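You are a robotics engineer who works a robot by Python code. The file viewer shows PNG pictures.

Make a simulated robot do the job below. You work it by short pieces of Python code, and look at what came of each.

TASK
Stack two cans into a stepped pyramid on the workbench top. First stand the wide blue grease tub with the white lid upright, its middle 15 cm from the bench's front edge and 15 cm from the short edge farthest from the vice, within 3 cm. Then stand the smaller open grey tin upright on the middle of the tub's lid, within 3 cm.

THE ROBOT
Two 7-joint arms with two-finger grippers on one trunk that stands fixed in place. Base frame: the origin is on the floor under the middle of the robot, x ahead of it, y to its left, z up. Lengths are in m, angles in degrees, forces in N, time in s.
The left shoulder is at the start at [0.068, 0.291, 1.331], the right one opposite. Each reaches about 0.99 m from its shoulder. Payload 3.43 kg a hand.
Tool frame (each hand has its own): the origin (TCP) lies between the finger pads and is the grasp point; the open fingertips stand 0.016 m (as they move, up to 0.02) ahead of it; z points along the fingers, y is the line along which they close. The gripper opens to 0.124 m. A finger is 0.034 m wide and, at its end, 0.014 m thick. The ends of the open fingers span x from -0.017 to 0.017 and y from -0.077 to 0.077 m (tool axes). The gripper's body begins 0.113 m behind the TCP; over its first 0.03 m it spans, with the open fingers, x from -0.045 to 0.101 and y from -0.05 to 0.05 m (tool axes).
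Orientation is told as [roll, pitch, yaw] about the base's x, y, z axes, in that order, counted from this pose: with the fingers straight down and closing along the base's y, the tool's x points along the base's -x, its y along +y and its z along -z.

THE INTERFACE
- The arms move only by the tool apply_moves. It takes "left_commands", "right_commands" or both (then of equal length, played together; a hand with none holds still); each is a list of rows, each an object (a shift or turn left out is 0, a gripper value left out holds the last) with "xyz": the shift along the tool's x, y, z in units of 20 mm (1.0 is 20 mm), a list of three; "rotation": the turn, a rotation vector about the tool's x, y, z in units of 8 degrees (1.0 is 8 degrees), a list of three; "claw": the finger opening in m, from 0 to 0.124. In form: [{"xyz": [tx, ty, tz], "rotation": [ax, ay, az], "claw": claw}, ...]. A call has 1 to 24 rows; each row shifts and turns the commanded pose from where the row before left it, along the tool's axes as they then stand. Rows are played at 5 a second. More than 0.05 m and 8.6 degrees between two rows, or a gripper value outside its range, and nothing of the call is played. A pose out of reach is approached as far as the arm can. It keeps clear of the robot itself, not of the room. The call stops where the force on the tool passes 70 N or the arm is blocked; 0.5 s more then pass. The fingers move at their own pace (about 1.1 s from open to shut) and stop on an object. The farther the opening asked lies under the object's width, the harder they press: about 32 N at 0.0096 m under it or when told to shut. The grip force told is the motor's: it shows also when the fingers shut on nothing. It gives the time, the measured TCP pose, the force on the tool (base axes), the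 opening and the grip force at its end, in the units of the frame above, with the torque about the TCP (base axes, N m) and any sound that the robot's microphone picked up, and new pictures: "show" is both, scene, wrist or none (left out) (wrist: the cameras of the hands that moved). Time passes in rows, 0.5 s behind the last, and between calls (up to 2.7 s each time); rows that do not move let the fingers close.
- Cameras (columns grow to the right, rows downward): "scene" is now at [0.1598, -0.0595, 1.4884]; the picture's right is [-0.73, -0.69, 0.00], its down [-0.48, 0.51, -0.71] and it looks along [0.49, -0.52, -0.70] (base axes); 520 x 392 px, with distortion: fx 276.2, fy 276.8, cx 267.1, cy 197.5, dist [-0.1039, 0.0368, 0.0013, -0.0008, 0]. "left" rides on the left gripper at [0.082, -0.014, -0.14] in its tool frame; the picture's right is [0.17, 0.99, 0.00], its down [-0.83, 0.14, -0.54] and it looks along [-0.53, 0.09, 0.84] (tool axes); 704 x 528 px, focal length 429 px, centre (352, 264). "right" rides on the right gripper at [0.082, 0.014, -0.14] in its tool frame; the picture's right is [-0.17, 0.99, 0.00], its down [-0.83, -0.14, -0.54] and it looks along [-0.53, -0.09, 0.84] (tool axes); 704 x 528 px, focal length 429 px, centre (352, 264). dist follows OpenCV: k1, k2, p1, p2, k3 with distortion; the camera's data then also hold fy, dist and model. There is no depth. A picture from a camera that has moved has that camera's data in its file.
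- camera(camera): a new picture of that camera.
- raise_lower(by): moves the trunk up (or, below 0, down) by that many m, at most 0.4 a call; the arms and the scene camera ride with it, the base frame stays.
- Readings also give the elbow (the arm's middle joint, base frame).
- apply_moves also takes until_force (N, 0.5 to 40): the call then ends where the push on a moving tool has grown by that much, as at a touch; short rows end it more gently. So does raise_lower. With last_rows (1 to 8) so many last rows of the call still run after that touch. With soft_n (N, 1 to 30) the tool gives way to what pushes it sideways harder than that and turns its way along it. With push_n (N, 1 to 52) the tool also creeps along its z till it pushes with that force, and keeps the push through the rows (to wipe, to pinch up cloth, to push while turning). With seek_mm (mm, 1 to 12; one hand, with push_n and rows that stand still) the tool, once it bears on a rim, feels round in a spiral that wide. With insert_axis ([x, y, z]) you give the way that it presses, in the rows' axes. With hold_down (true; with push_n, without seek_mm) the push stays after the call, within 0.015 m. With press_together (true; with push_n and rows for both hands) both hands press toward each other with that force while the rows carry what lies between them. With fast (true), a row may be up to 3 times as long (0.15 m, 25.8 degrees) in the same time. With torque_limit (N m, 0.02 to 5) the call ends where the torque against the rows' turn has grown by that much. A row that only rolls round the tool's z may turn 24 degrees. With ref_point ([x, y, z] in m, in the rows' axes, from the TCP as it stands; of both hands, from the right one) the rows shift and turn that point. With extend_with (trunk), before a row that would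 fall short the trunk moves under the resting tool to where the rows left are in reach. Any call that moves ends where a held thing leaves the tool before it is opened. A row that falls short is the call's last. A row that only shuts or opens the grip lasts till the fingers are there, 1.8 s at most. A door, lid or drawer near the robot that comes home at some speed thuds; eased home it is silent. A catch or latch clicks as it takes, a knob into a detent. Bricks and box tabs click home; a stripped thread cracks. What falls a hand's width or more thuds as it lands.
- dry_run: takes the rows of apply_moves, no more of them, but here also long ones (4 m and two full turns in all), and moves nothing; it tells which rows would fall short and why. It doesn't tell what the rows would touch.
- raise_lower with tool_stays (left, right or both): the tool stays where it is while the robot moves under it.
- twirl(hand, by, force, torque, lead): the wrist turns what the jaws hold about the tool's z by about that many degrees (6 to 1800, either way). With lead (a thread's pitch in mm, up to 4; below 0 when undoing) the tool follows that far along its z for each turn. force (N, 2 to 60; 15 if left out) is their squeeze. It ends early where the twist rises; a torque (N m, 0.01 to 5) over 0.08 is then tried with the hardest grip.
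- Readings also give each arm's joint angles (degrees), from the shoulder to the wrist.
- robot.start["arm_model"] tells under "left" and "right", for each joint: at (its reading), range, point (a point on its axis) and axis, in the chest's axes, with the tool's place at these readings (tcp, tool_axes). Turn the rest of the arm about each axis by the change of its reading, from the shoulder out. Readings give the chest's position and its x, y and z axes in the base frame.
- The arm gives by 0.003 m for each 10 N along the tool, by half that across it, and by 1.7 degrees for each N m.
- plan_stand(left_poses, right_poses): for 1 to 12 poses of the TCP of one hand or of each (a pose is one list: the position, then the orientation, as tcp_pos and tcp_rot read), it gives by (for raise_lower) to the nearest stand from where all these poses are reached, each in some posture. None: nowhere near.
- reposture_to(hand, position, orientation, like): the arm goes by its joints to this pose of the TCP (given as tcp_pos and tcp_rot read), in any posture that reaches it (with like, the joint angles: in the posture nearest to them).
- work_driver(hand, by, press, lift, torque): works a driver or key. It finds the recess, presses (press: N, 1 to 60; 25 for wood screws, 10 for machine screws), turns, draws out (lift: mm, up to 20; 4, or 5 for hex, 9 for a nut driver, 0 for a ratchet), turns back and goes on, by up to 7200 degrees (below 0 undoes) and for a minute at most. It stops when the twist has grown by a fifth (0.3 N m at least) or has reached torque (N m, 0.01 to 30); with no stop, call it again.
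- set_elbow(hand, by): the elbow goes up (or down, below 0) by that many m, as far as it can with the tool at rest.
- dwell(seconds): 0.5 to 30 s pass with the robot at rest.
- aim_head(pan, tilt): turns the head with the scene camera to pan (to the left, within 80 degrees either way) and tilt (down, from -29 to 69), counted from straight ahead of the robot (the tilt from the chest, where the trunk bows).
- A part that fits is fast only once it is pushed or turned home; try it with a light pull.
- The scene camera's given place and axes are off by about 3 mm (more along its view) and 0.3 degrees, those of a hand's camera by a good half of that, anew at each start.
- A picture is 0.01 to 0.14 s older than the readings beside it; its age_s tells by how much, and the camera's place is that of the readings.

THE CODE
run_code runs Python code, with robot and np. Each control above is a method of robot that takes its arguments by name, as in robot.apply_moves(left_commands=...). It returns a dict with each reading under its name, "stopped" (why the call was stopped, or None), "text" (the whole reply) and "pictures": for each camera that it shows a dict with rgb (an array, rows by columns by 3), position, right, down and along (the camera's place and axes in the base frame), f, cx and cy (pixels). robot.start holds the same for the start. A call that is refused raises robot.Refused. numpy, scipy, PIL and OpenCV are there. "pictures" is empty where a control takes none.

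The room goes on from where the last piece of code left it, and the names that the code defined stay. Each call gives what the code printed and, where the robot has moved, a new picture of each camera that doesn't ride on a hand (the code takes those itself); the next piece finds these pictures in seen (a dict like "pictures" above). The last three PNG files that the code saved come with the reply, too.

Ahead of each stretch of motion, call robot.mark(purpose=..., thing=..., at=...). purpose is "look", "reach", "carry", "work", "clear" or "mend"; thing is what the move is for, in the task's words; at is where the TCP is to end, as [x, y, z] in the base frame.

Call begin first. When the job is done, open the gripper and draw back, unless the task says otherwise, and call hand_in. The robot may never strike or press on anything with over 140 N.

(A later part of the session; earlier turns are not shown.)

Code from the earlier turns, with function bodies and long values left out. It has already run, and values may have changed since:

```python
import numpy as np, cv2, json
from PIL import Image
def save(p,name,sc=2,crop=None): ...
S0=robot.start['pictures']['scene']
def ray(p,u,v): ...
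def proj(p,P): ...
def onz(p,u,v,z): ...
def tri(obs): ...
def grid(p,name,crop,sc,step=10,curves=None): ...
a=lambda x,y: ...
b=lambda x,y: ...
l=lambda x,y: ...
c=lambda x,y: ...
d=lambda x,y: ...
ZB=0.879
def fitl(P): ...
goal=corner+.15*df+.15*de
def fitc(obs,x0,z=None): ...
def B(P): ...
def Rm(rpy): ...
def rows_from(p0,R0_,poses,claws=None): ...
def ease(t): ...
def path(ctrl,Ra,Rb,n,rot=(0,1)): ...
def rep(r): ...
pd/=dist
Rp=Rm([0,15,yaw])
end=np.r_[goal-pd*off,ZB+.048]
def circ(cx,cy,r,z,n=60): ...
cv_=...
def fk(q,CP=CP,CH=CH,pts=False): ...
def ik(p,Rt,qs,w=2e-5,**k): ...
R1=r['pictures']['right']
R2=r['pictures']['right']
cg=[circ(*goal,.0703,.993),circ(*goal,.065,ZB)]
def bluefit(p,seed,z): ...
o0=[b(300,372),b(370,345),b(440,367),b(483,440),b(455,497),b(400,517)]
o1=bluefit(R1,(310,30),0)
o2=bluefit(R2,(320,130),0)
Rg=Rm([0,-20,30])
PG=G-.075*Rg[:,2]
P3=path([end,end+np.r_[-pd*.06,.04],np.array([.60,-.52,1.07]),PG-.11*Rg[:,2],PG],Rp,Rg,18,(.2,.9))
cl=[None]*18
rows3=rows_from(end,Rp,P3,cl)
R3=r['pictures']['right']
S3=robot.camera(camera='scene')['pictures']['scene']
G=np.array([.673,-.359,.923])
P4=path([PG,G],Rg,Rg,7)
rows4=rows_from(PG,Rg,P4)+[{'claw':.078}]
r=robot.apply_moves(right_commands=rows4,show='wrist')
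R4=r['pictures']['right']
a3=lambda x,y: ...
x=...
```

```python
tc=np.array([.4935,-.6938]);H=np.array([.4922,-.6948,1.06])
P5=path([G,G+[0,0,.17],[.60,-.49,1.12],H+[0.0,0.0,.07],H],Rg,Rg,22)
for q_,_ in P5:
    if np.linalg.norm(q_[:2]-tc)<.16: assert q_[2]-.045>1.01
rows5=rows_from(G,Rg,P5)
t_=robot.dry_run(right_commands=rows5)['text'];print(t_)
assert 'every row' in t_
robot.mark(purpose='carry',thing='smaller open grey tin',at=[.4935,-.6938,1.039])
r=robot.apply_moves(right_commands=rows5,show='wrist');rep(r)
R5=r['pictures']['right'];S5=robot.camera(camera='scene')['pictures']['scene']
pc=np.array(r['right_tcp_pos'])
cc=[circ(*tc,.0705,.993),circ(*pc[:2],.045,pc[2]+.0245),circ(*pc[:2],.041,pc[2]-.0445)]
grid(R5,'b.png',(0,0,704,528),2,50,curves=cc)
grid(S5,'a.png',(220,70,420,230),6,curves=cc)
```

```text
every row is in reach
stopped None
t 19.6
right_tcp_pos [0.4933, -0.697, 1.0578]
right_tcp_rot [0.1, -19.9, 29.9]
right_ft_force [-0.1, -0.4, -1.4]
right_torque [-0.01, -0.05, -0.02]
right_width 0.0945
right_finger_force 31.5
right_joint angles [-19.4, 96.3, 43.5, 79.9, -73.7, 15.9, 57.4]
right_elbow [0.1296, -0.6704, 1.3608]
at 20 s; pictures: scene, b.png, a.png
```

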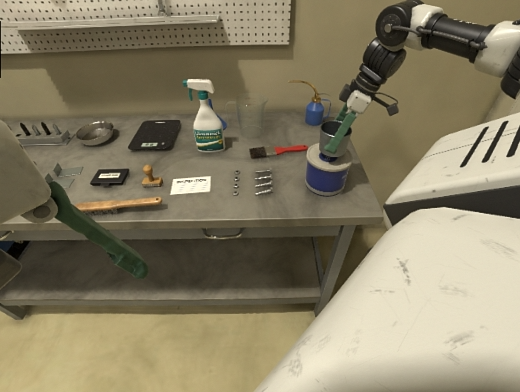

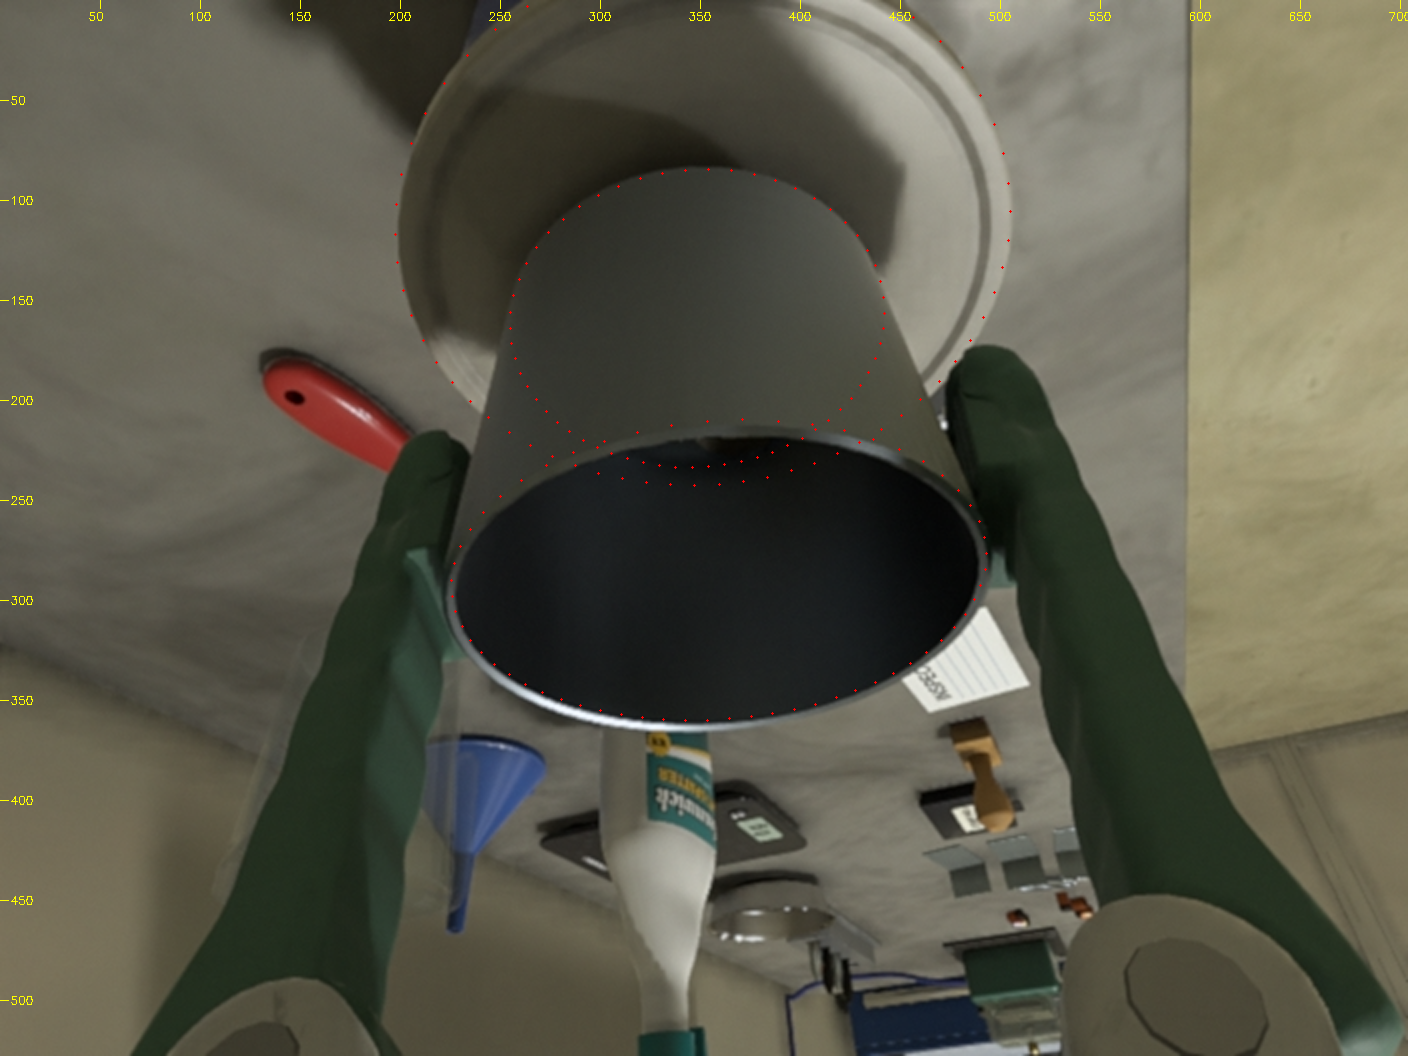

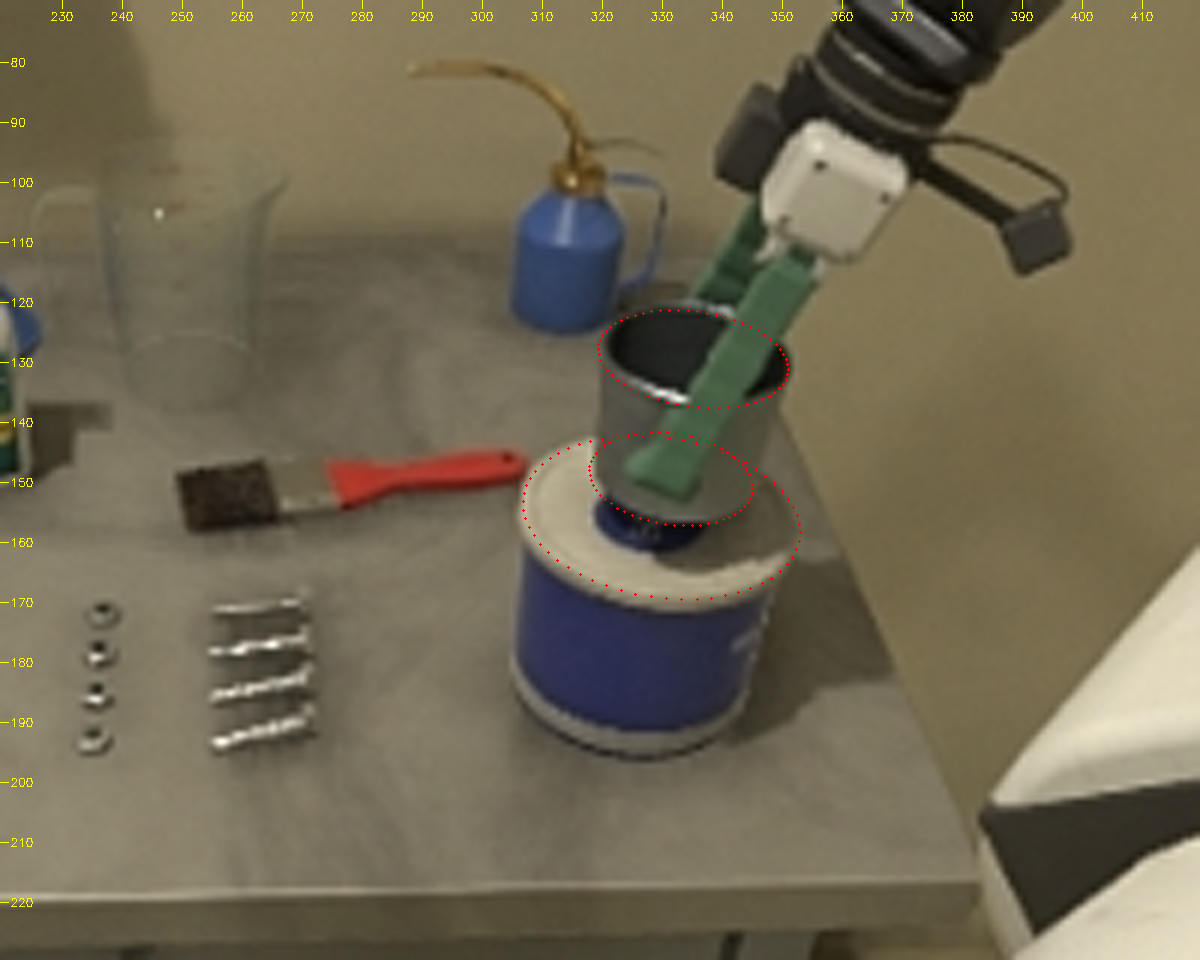

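```python
zs=[.004,.008,.012,.015,.017,.019,.021,.023,.025,.027,.029,.031]
P6=[(H+[0,.002*min(1,z/.012),-z],Rg) for z in zs]
robot.mark(purpose='carry',thing='smaller open grey tin',at=[.4935,-.6938,1.038])
r=robot.apply_moves(right_commands=rows_from(H,Rg,P6),until_force=3.5,show='wrist');rep(r)
R6=r['pictures']['right'];S6=robot.camera(camera='scene')['pictures']['scene']
cc=[circ(*tc,.0705,.993),circ(*tc,.045,.993+.069),circ(*tc,.041,.993)]
grid(R6,'b.png',(0,0,704,528),2,50,curves=cc)
grid(S6,'a.png',(220,70,420,230),6,curves=cc)
```

```text
stopped stopped in row 9 (right hand): the force on the tool changed by as much as was asked; the commanded pose now lies on the row's line, as far along as the tool got
t 21.8
right_tcp_pos [0.4938, -0.6933, 1.0383]
right_tcp_rot [0.0, -19.9, 29.9]
right_ft_force [-0.2, 0.0, 0.5]
right_torque [0.02, 0.01, 0.0]
right_width 0.0945
right_finger_force 31.8
right_joint angles [-21.0, 95.9, 42.2, 80.9, -70.4, 15.7, 58.3]
right_elbow [0.1282, -0.6721, 1.3568]
at 22 s; pictures: scene, b.png, a.png
```

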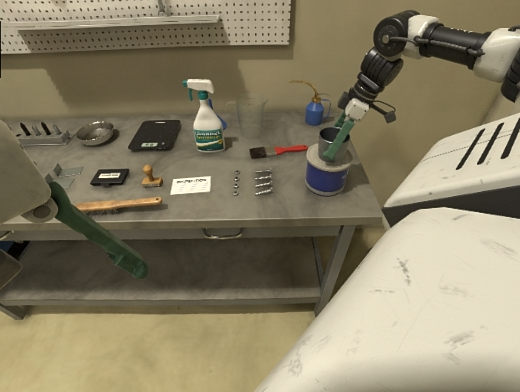

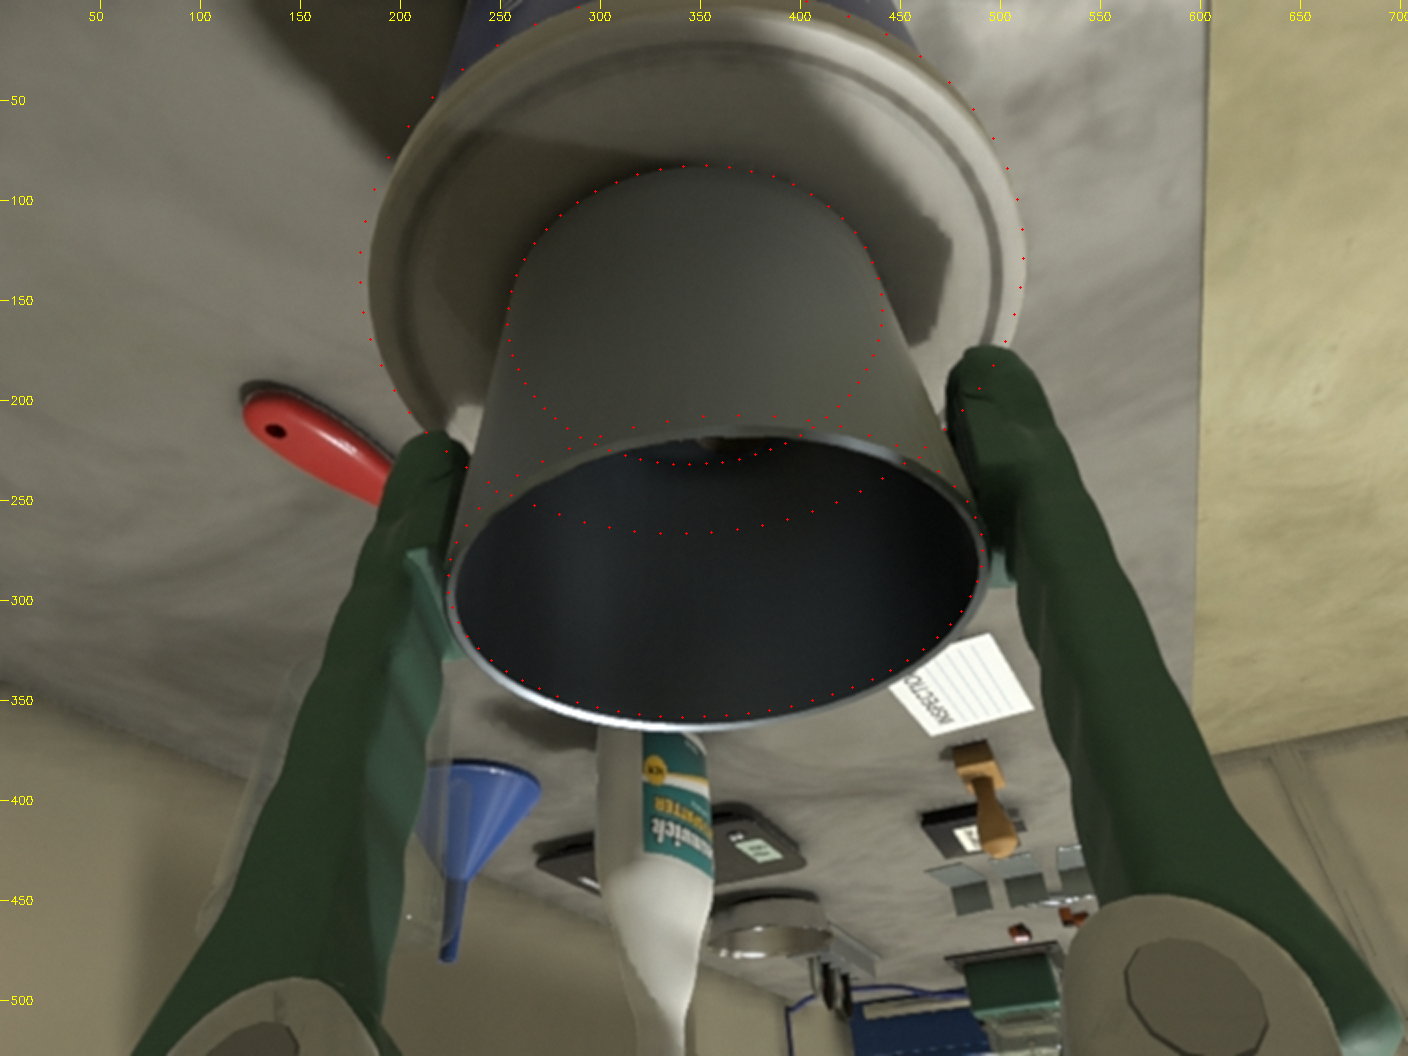

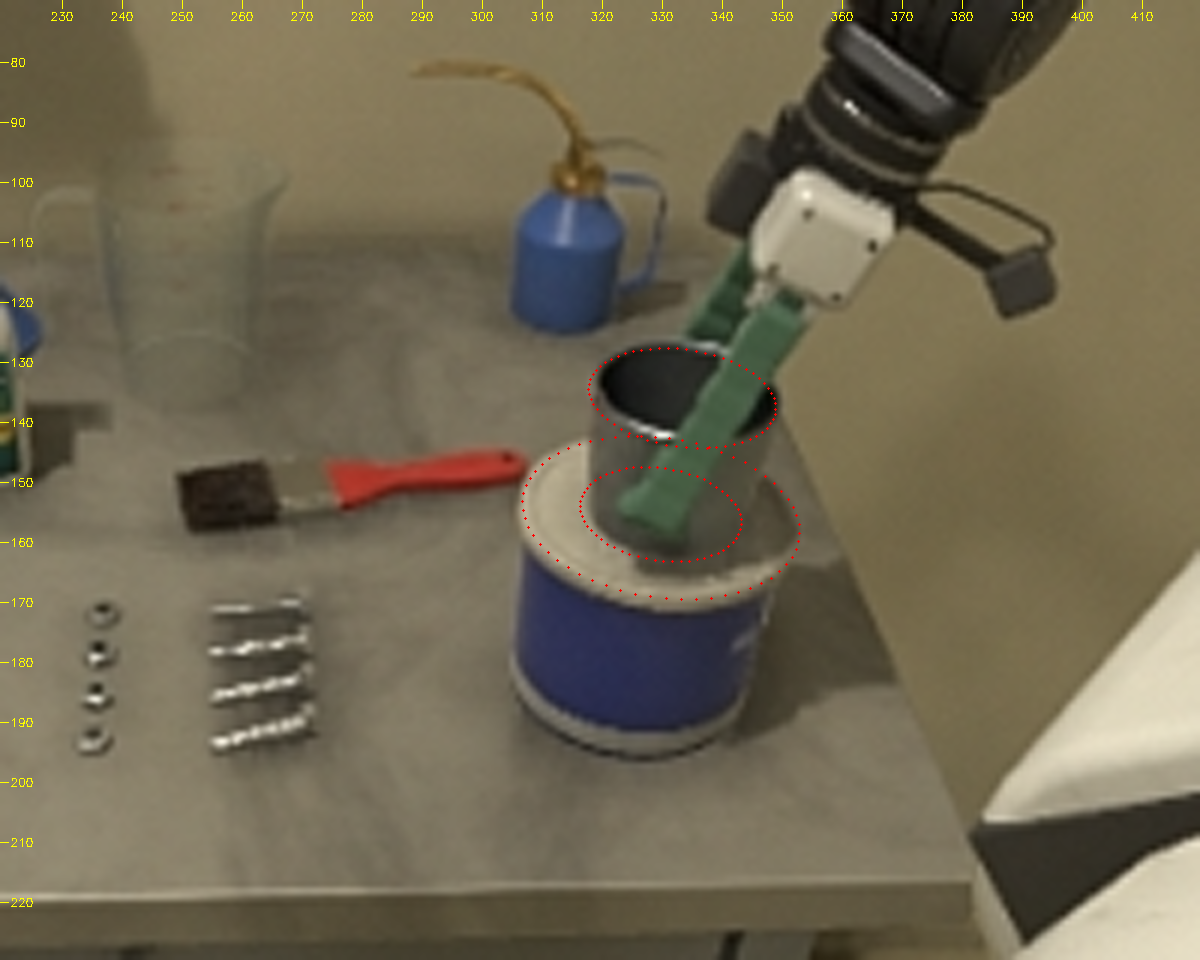

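```python
pc=np.array(r['right_tcp_pos']);out=pc-.145*Rg[:,2]
rows7=[{'claw':.124}]+rows_from(pc,Rg,path([pc,out],Rg,Rg,9))
t_=robot.dry_run(right_commands=rows7)['text'];print(t_);assert 'every row' in t_
robot.mark(purpose='clear',thing='smaller open grey tin',at=out.round(4).tolist())
r=robot.apply_moves(right_commands=rows7,show='wrist');rep(r)
R7=r['pictures']['right'];S7=robot.camera(camera='scene')['pictures']['scene']
grid(R7,'b.png',(0,0,704,528),2,50,curves=cc)
grid(S7,'a.png',(160,70,420,250),5,curves=cc+[circ(*goal,.065,ZB)])
Image.fromarray(cv2.resize(np.vstack([S0['rgb'][60:250],S7['rgb'][60:250]]).astype(np.uint8),None,fx=2.7,fy=2.7,interpolation=cv2.INTER_CUBIC)).save('c.png')
print(B(tc))
```

```text
every row is in reach
stopped None
t 25.0
right_tcp_pos [0.4517, -0.7187, 1.1738]
right_tcp_rot [0.0, -19.9, 29.9]
right_ft_force [0.1, 1.0, 0.0]
right_torque [0.0, 0.0, -0.02]
right_width 0.1234
right_finger_force 0.1
right_joint angles [25.7, 105.1, 4.4, 79.1, -81.9, 26.3, 54.4]
right_elbow [0.0951, -0.6626, 1.4317]
[0.154  0.1509]
at 25 s; pictures: scene, b.png, a.png, c.png
```

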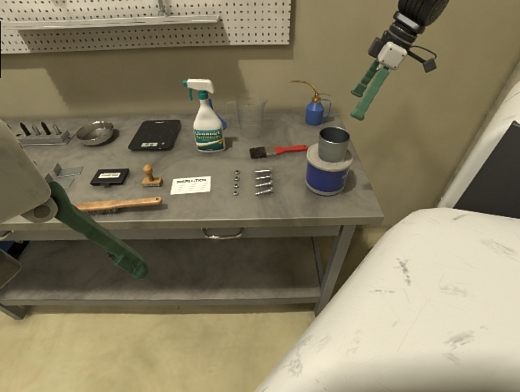

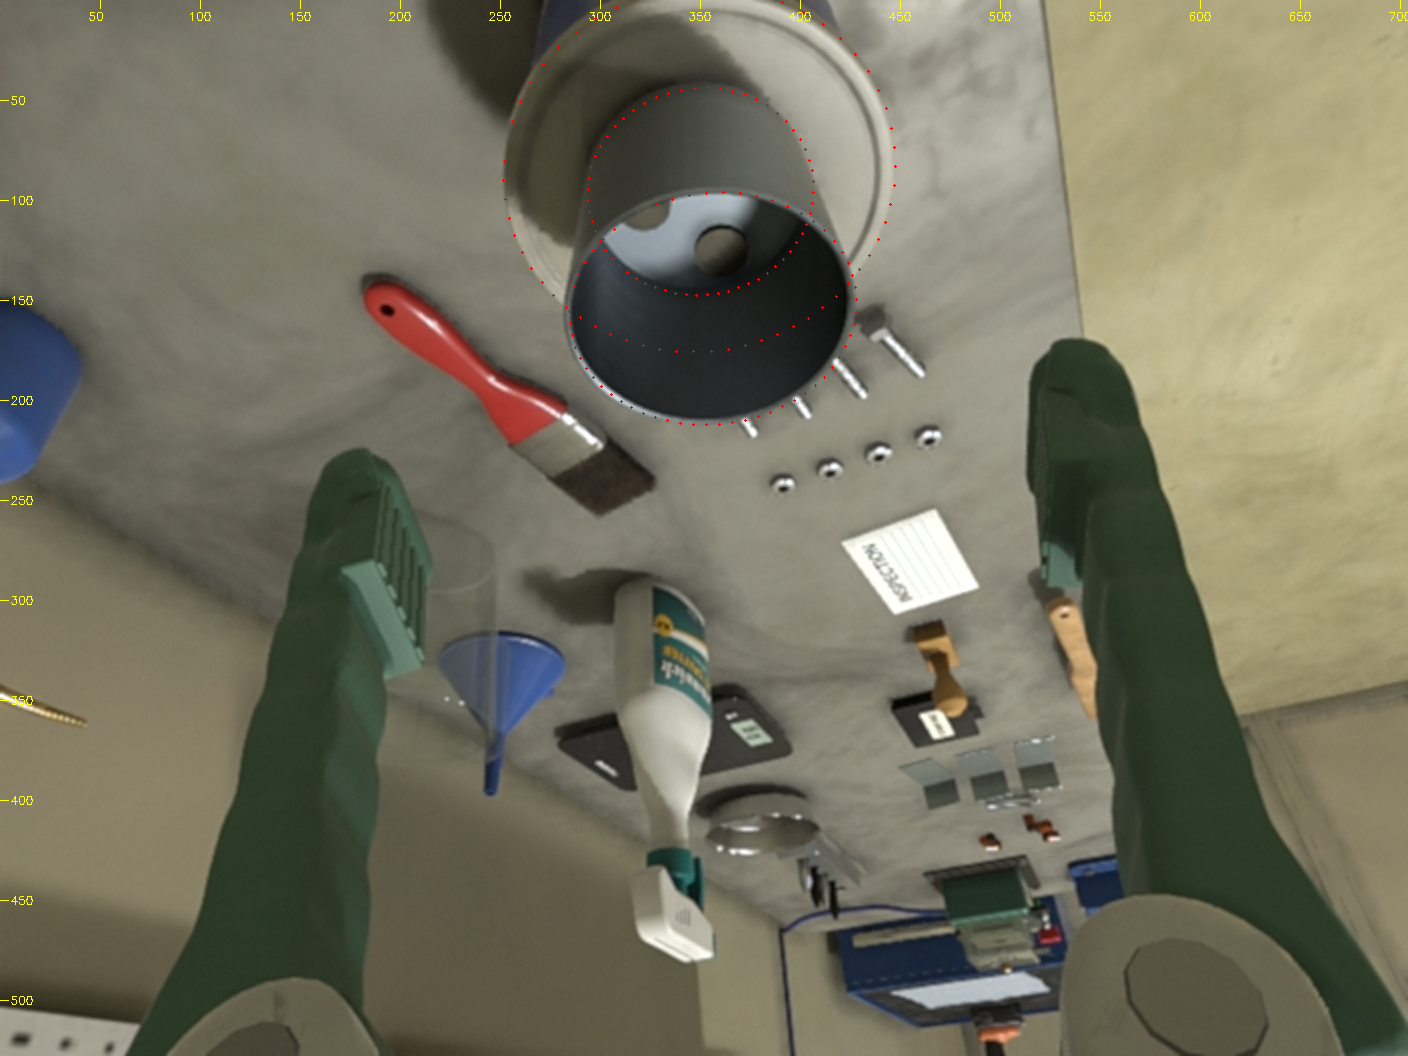

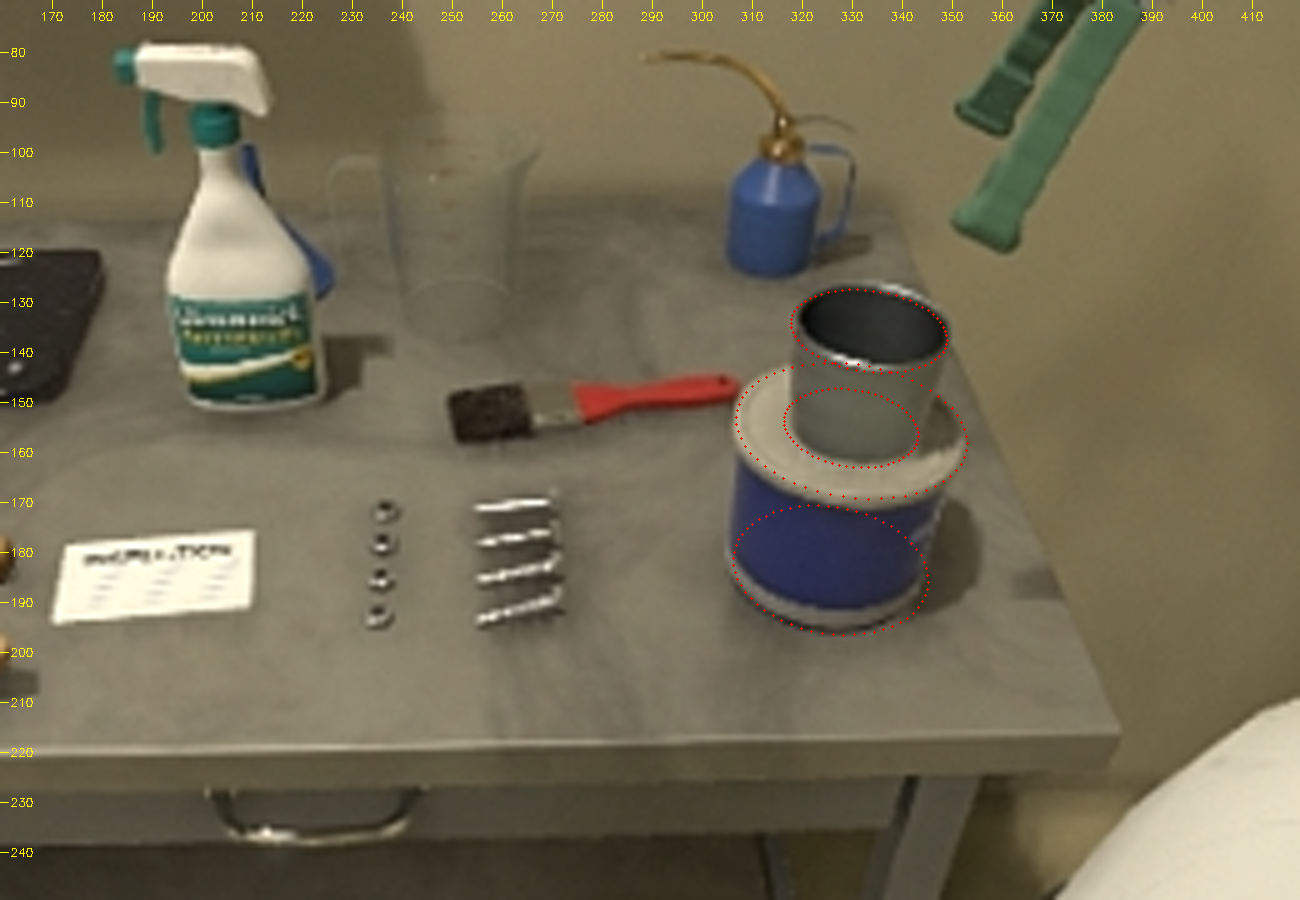

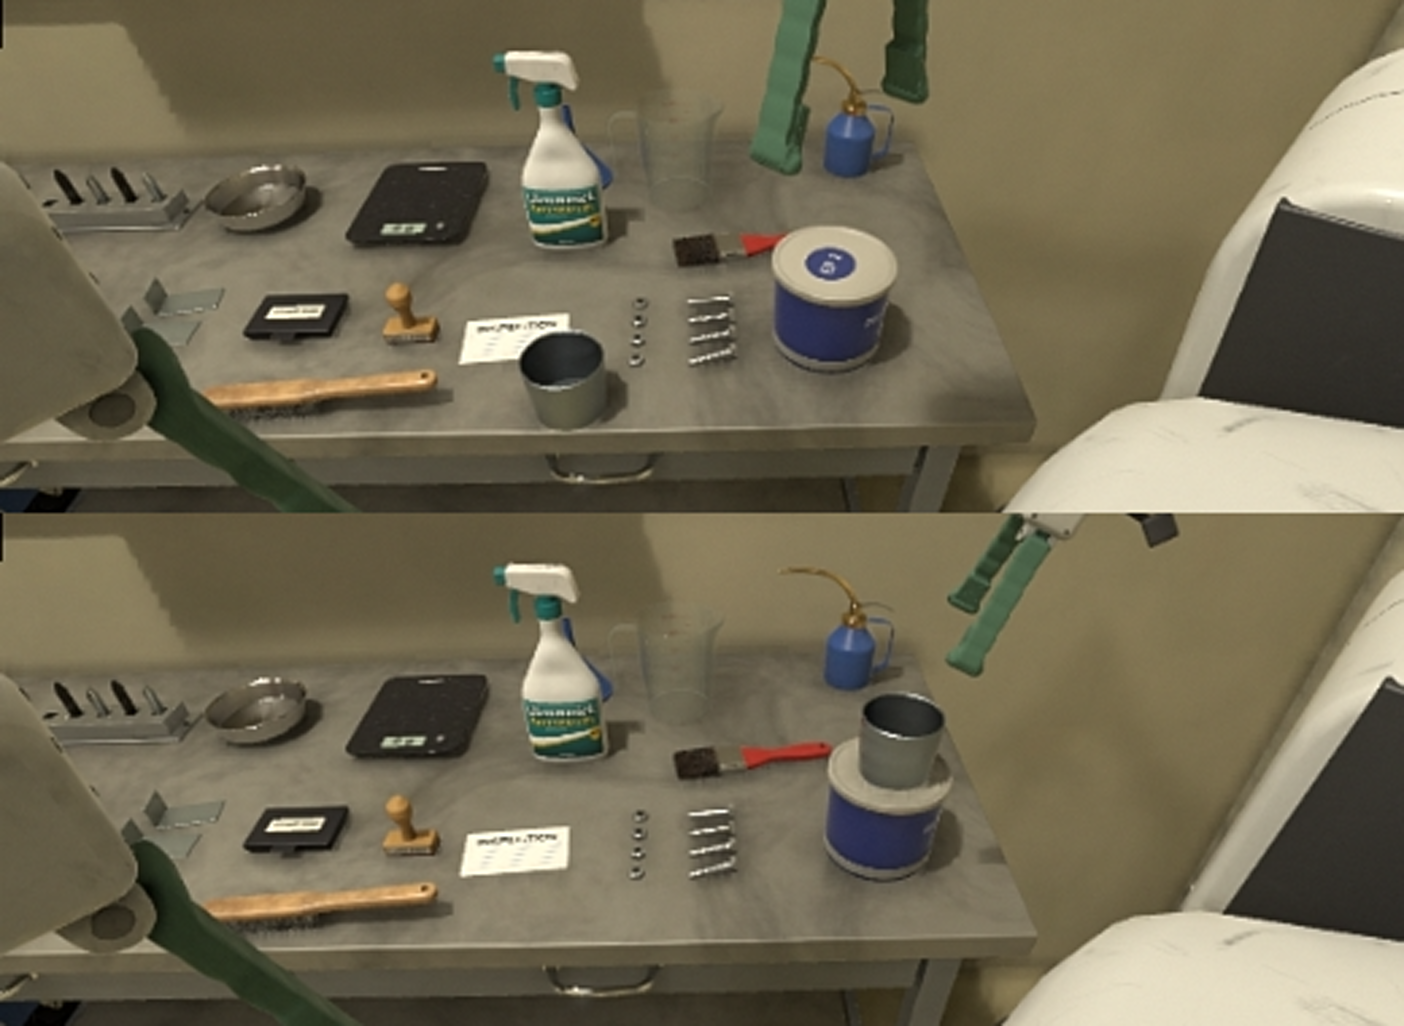

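```python
grid(R7,'a.png',(400,370,620,528),6,20)
grid(R6,'b.png',(420,390,640,528),6,20)
grid(R4,'c.png',(380,400,600,528),6,20)
print('green base',B(onz(R7,490,433,ZB)),'blue base',B(onz(R7,540,432,ZB)),B(onz(R3,505,474,ZB)))
```

```text
green base [1.5277 0.2575] blue base [1.6234 0.1057] [1.6211 0.1093]
at 25 s; pictures: a.png, b.png, c.png
```

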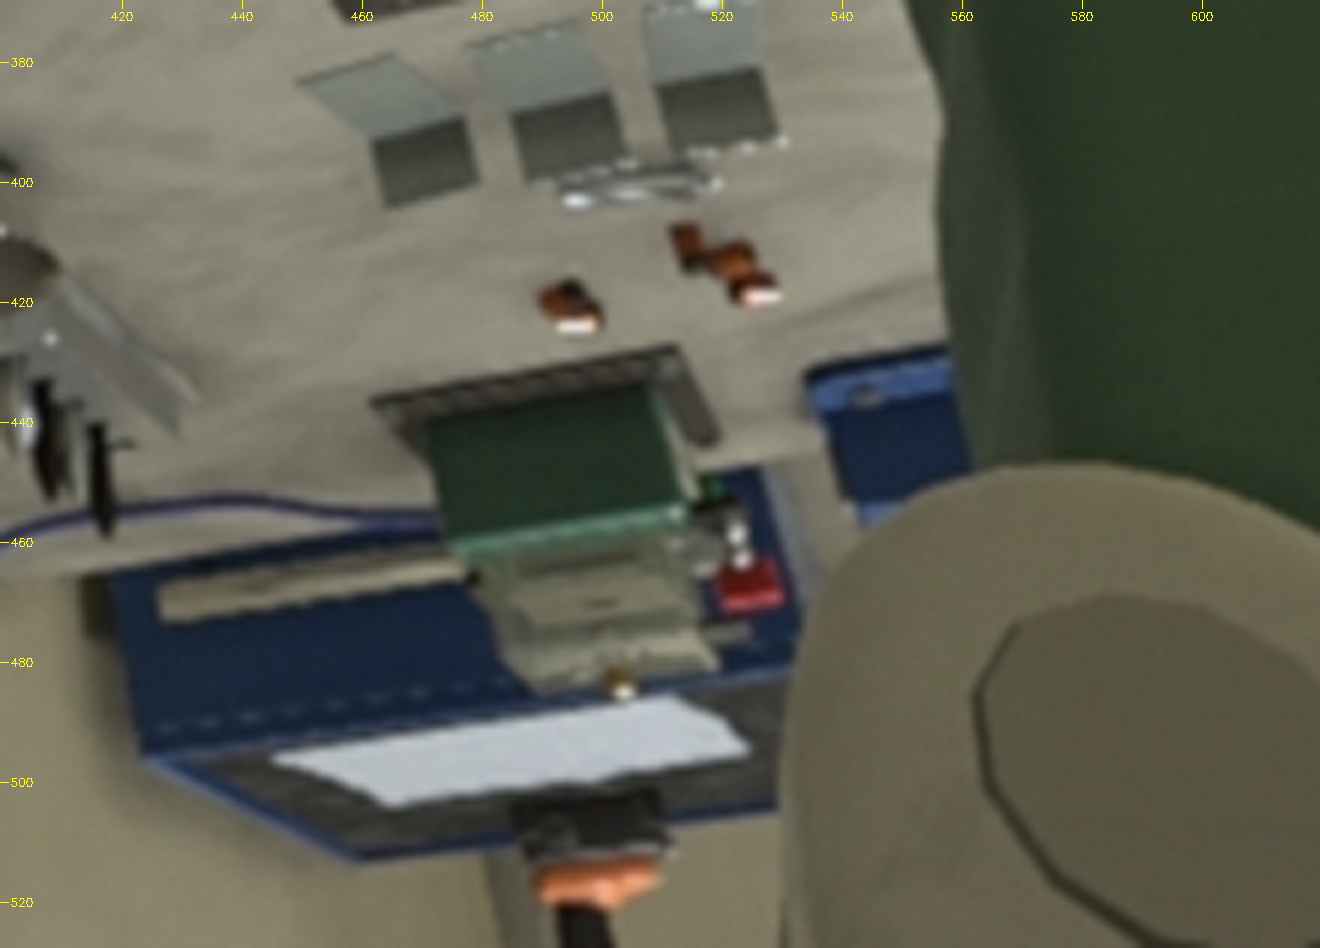

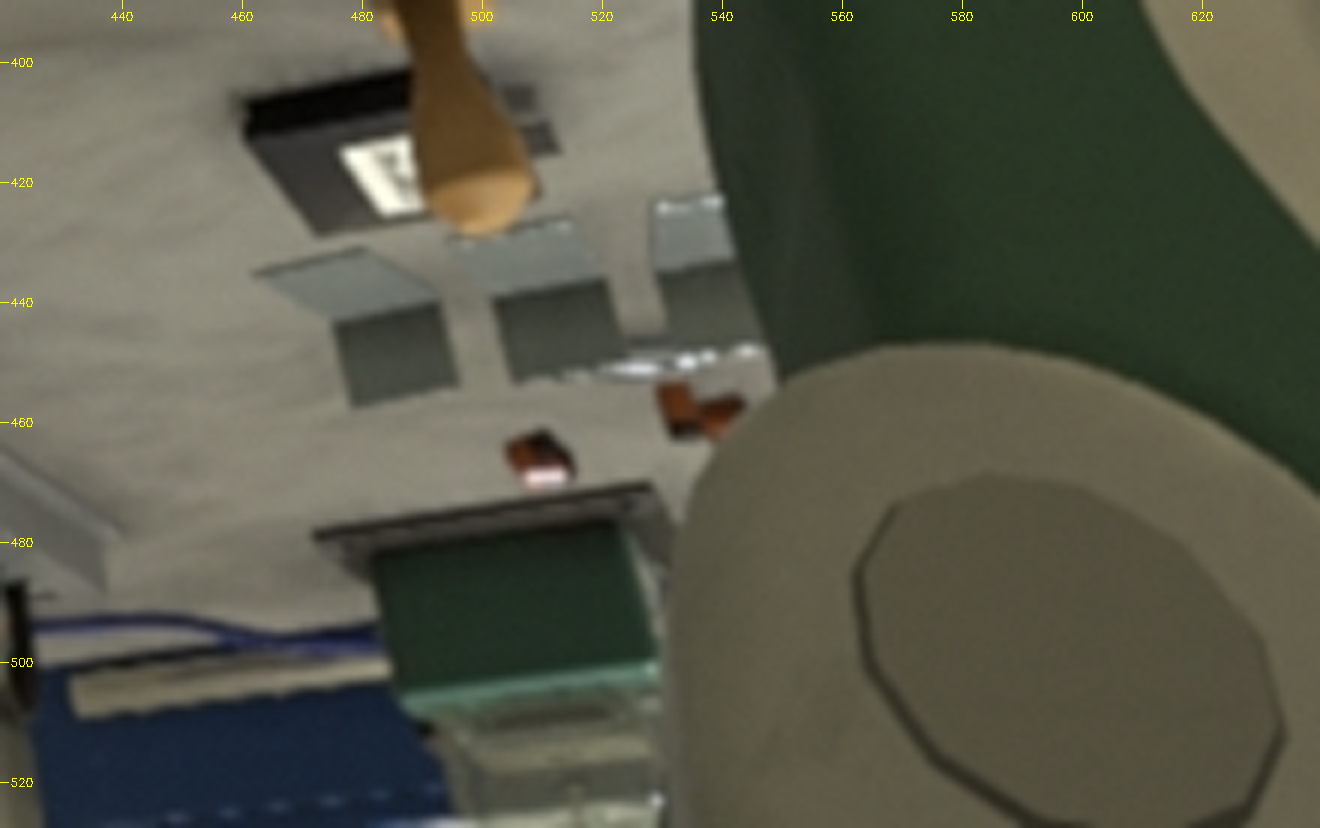

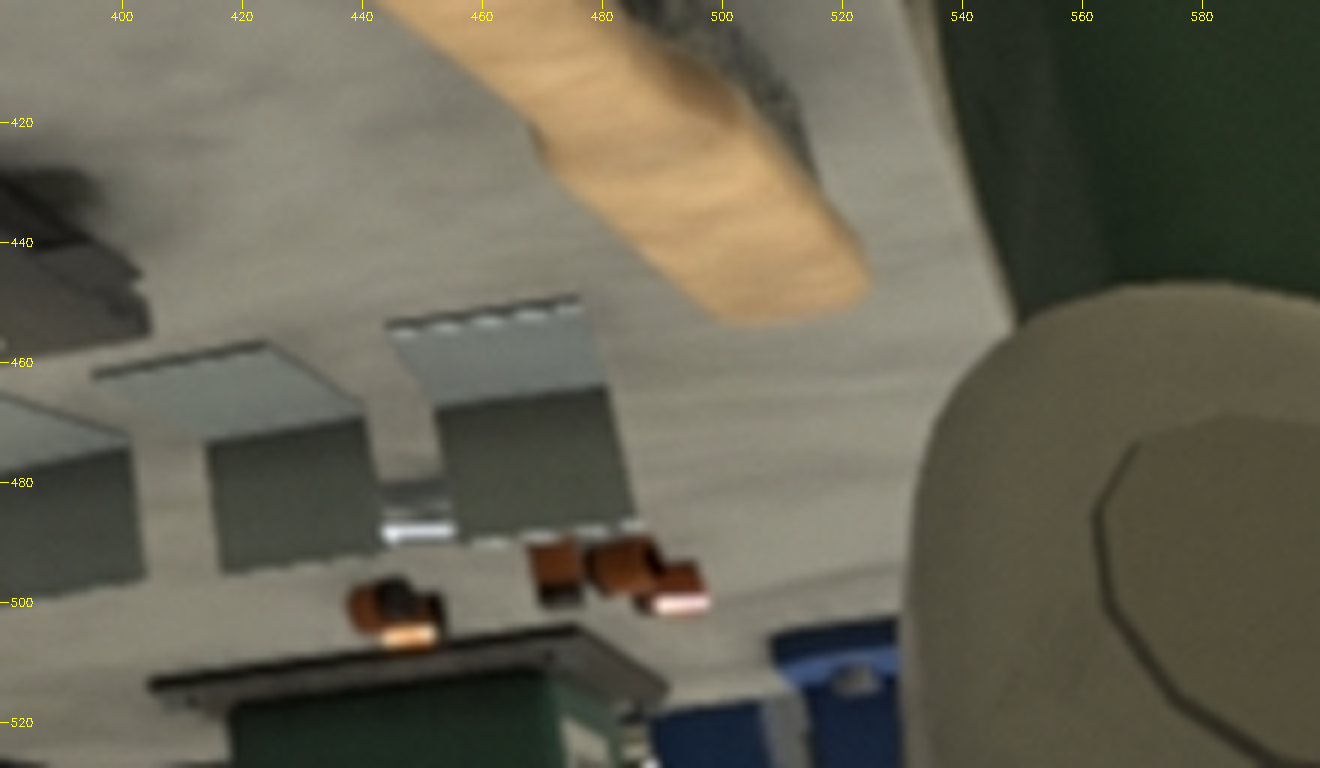

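Request:
hand_in()

```text
Handed in.
```

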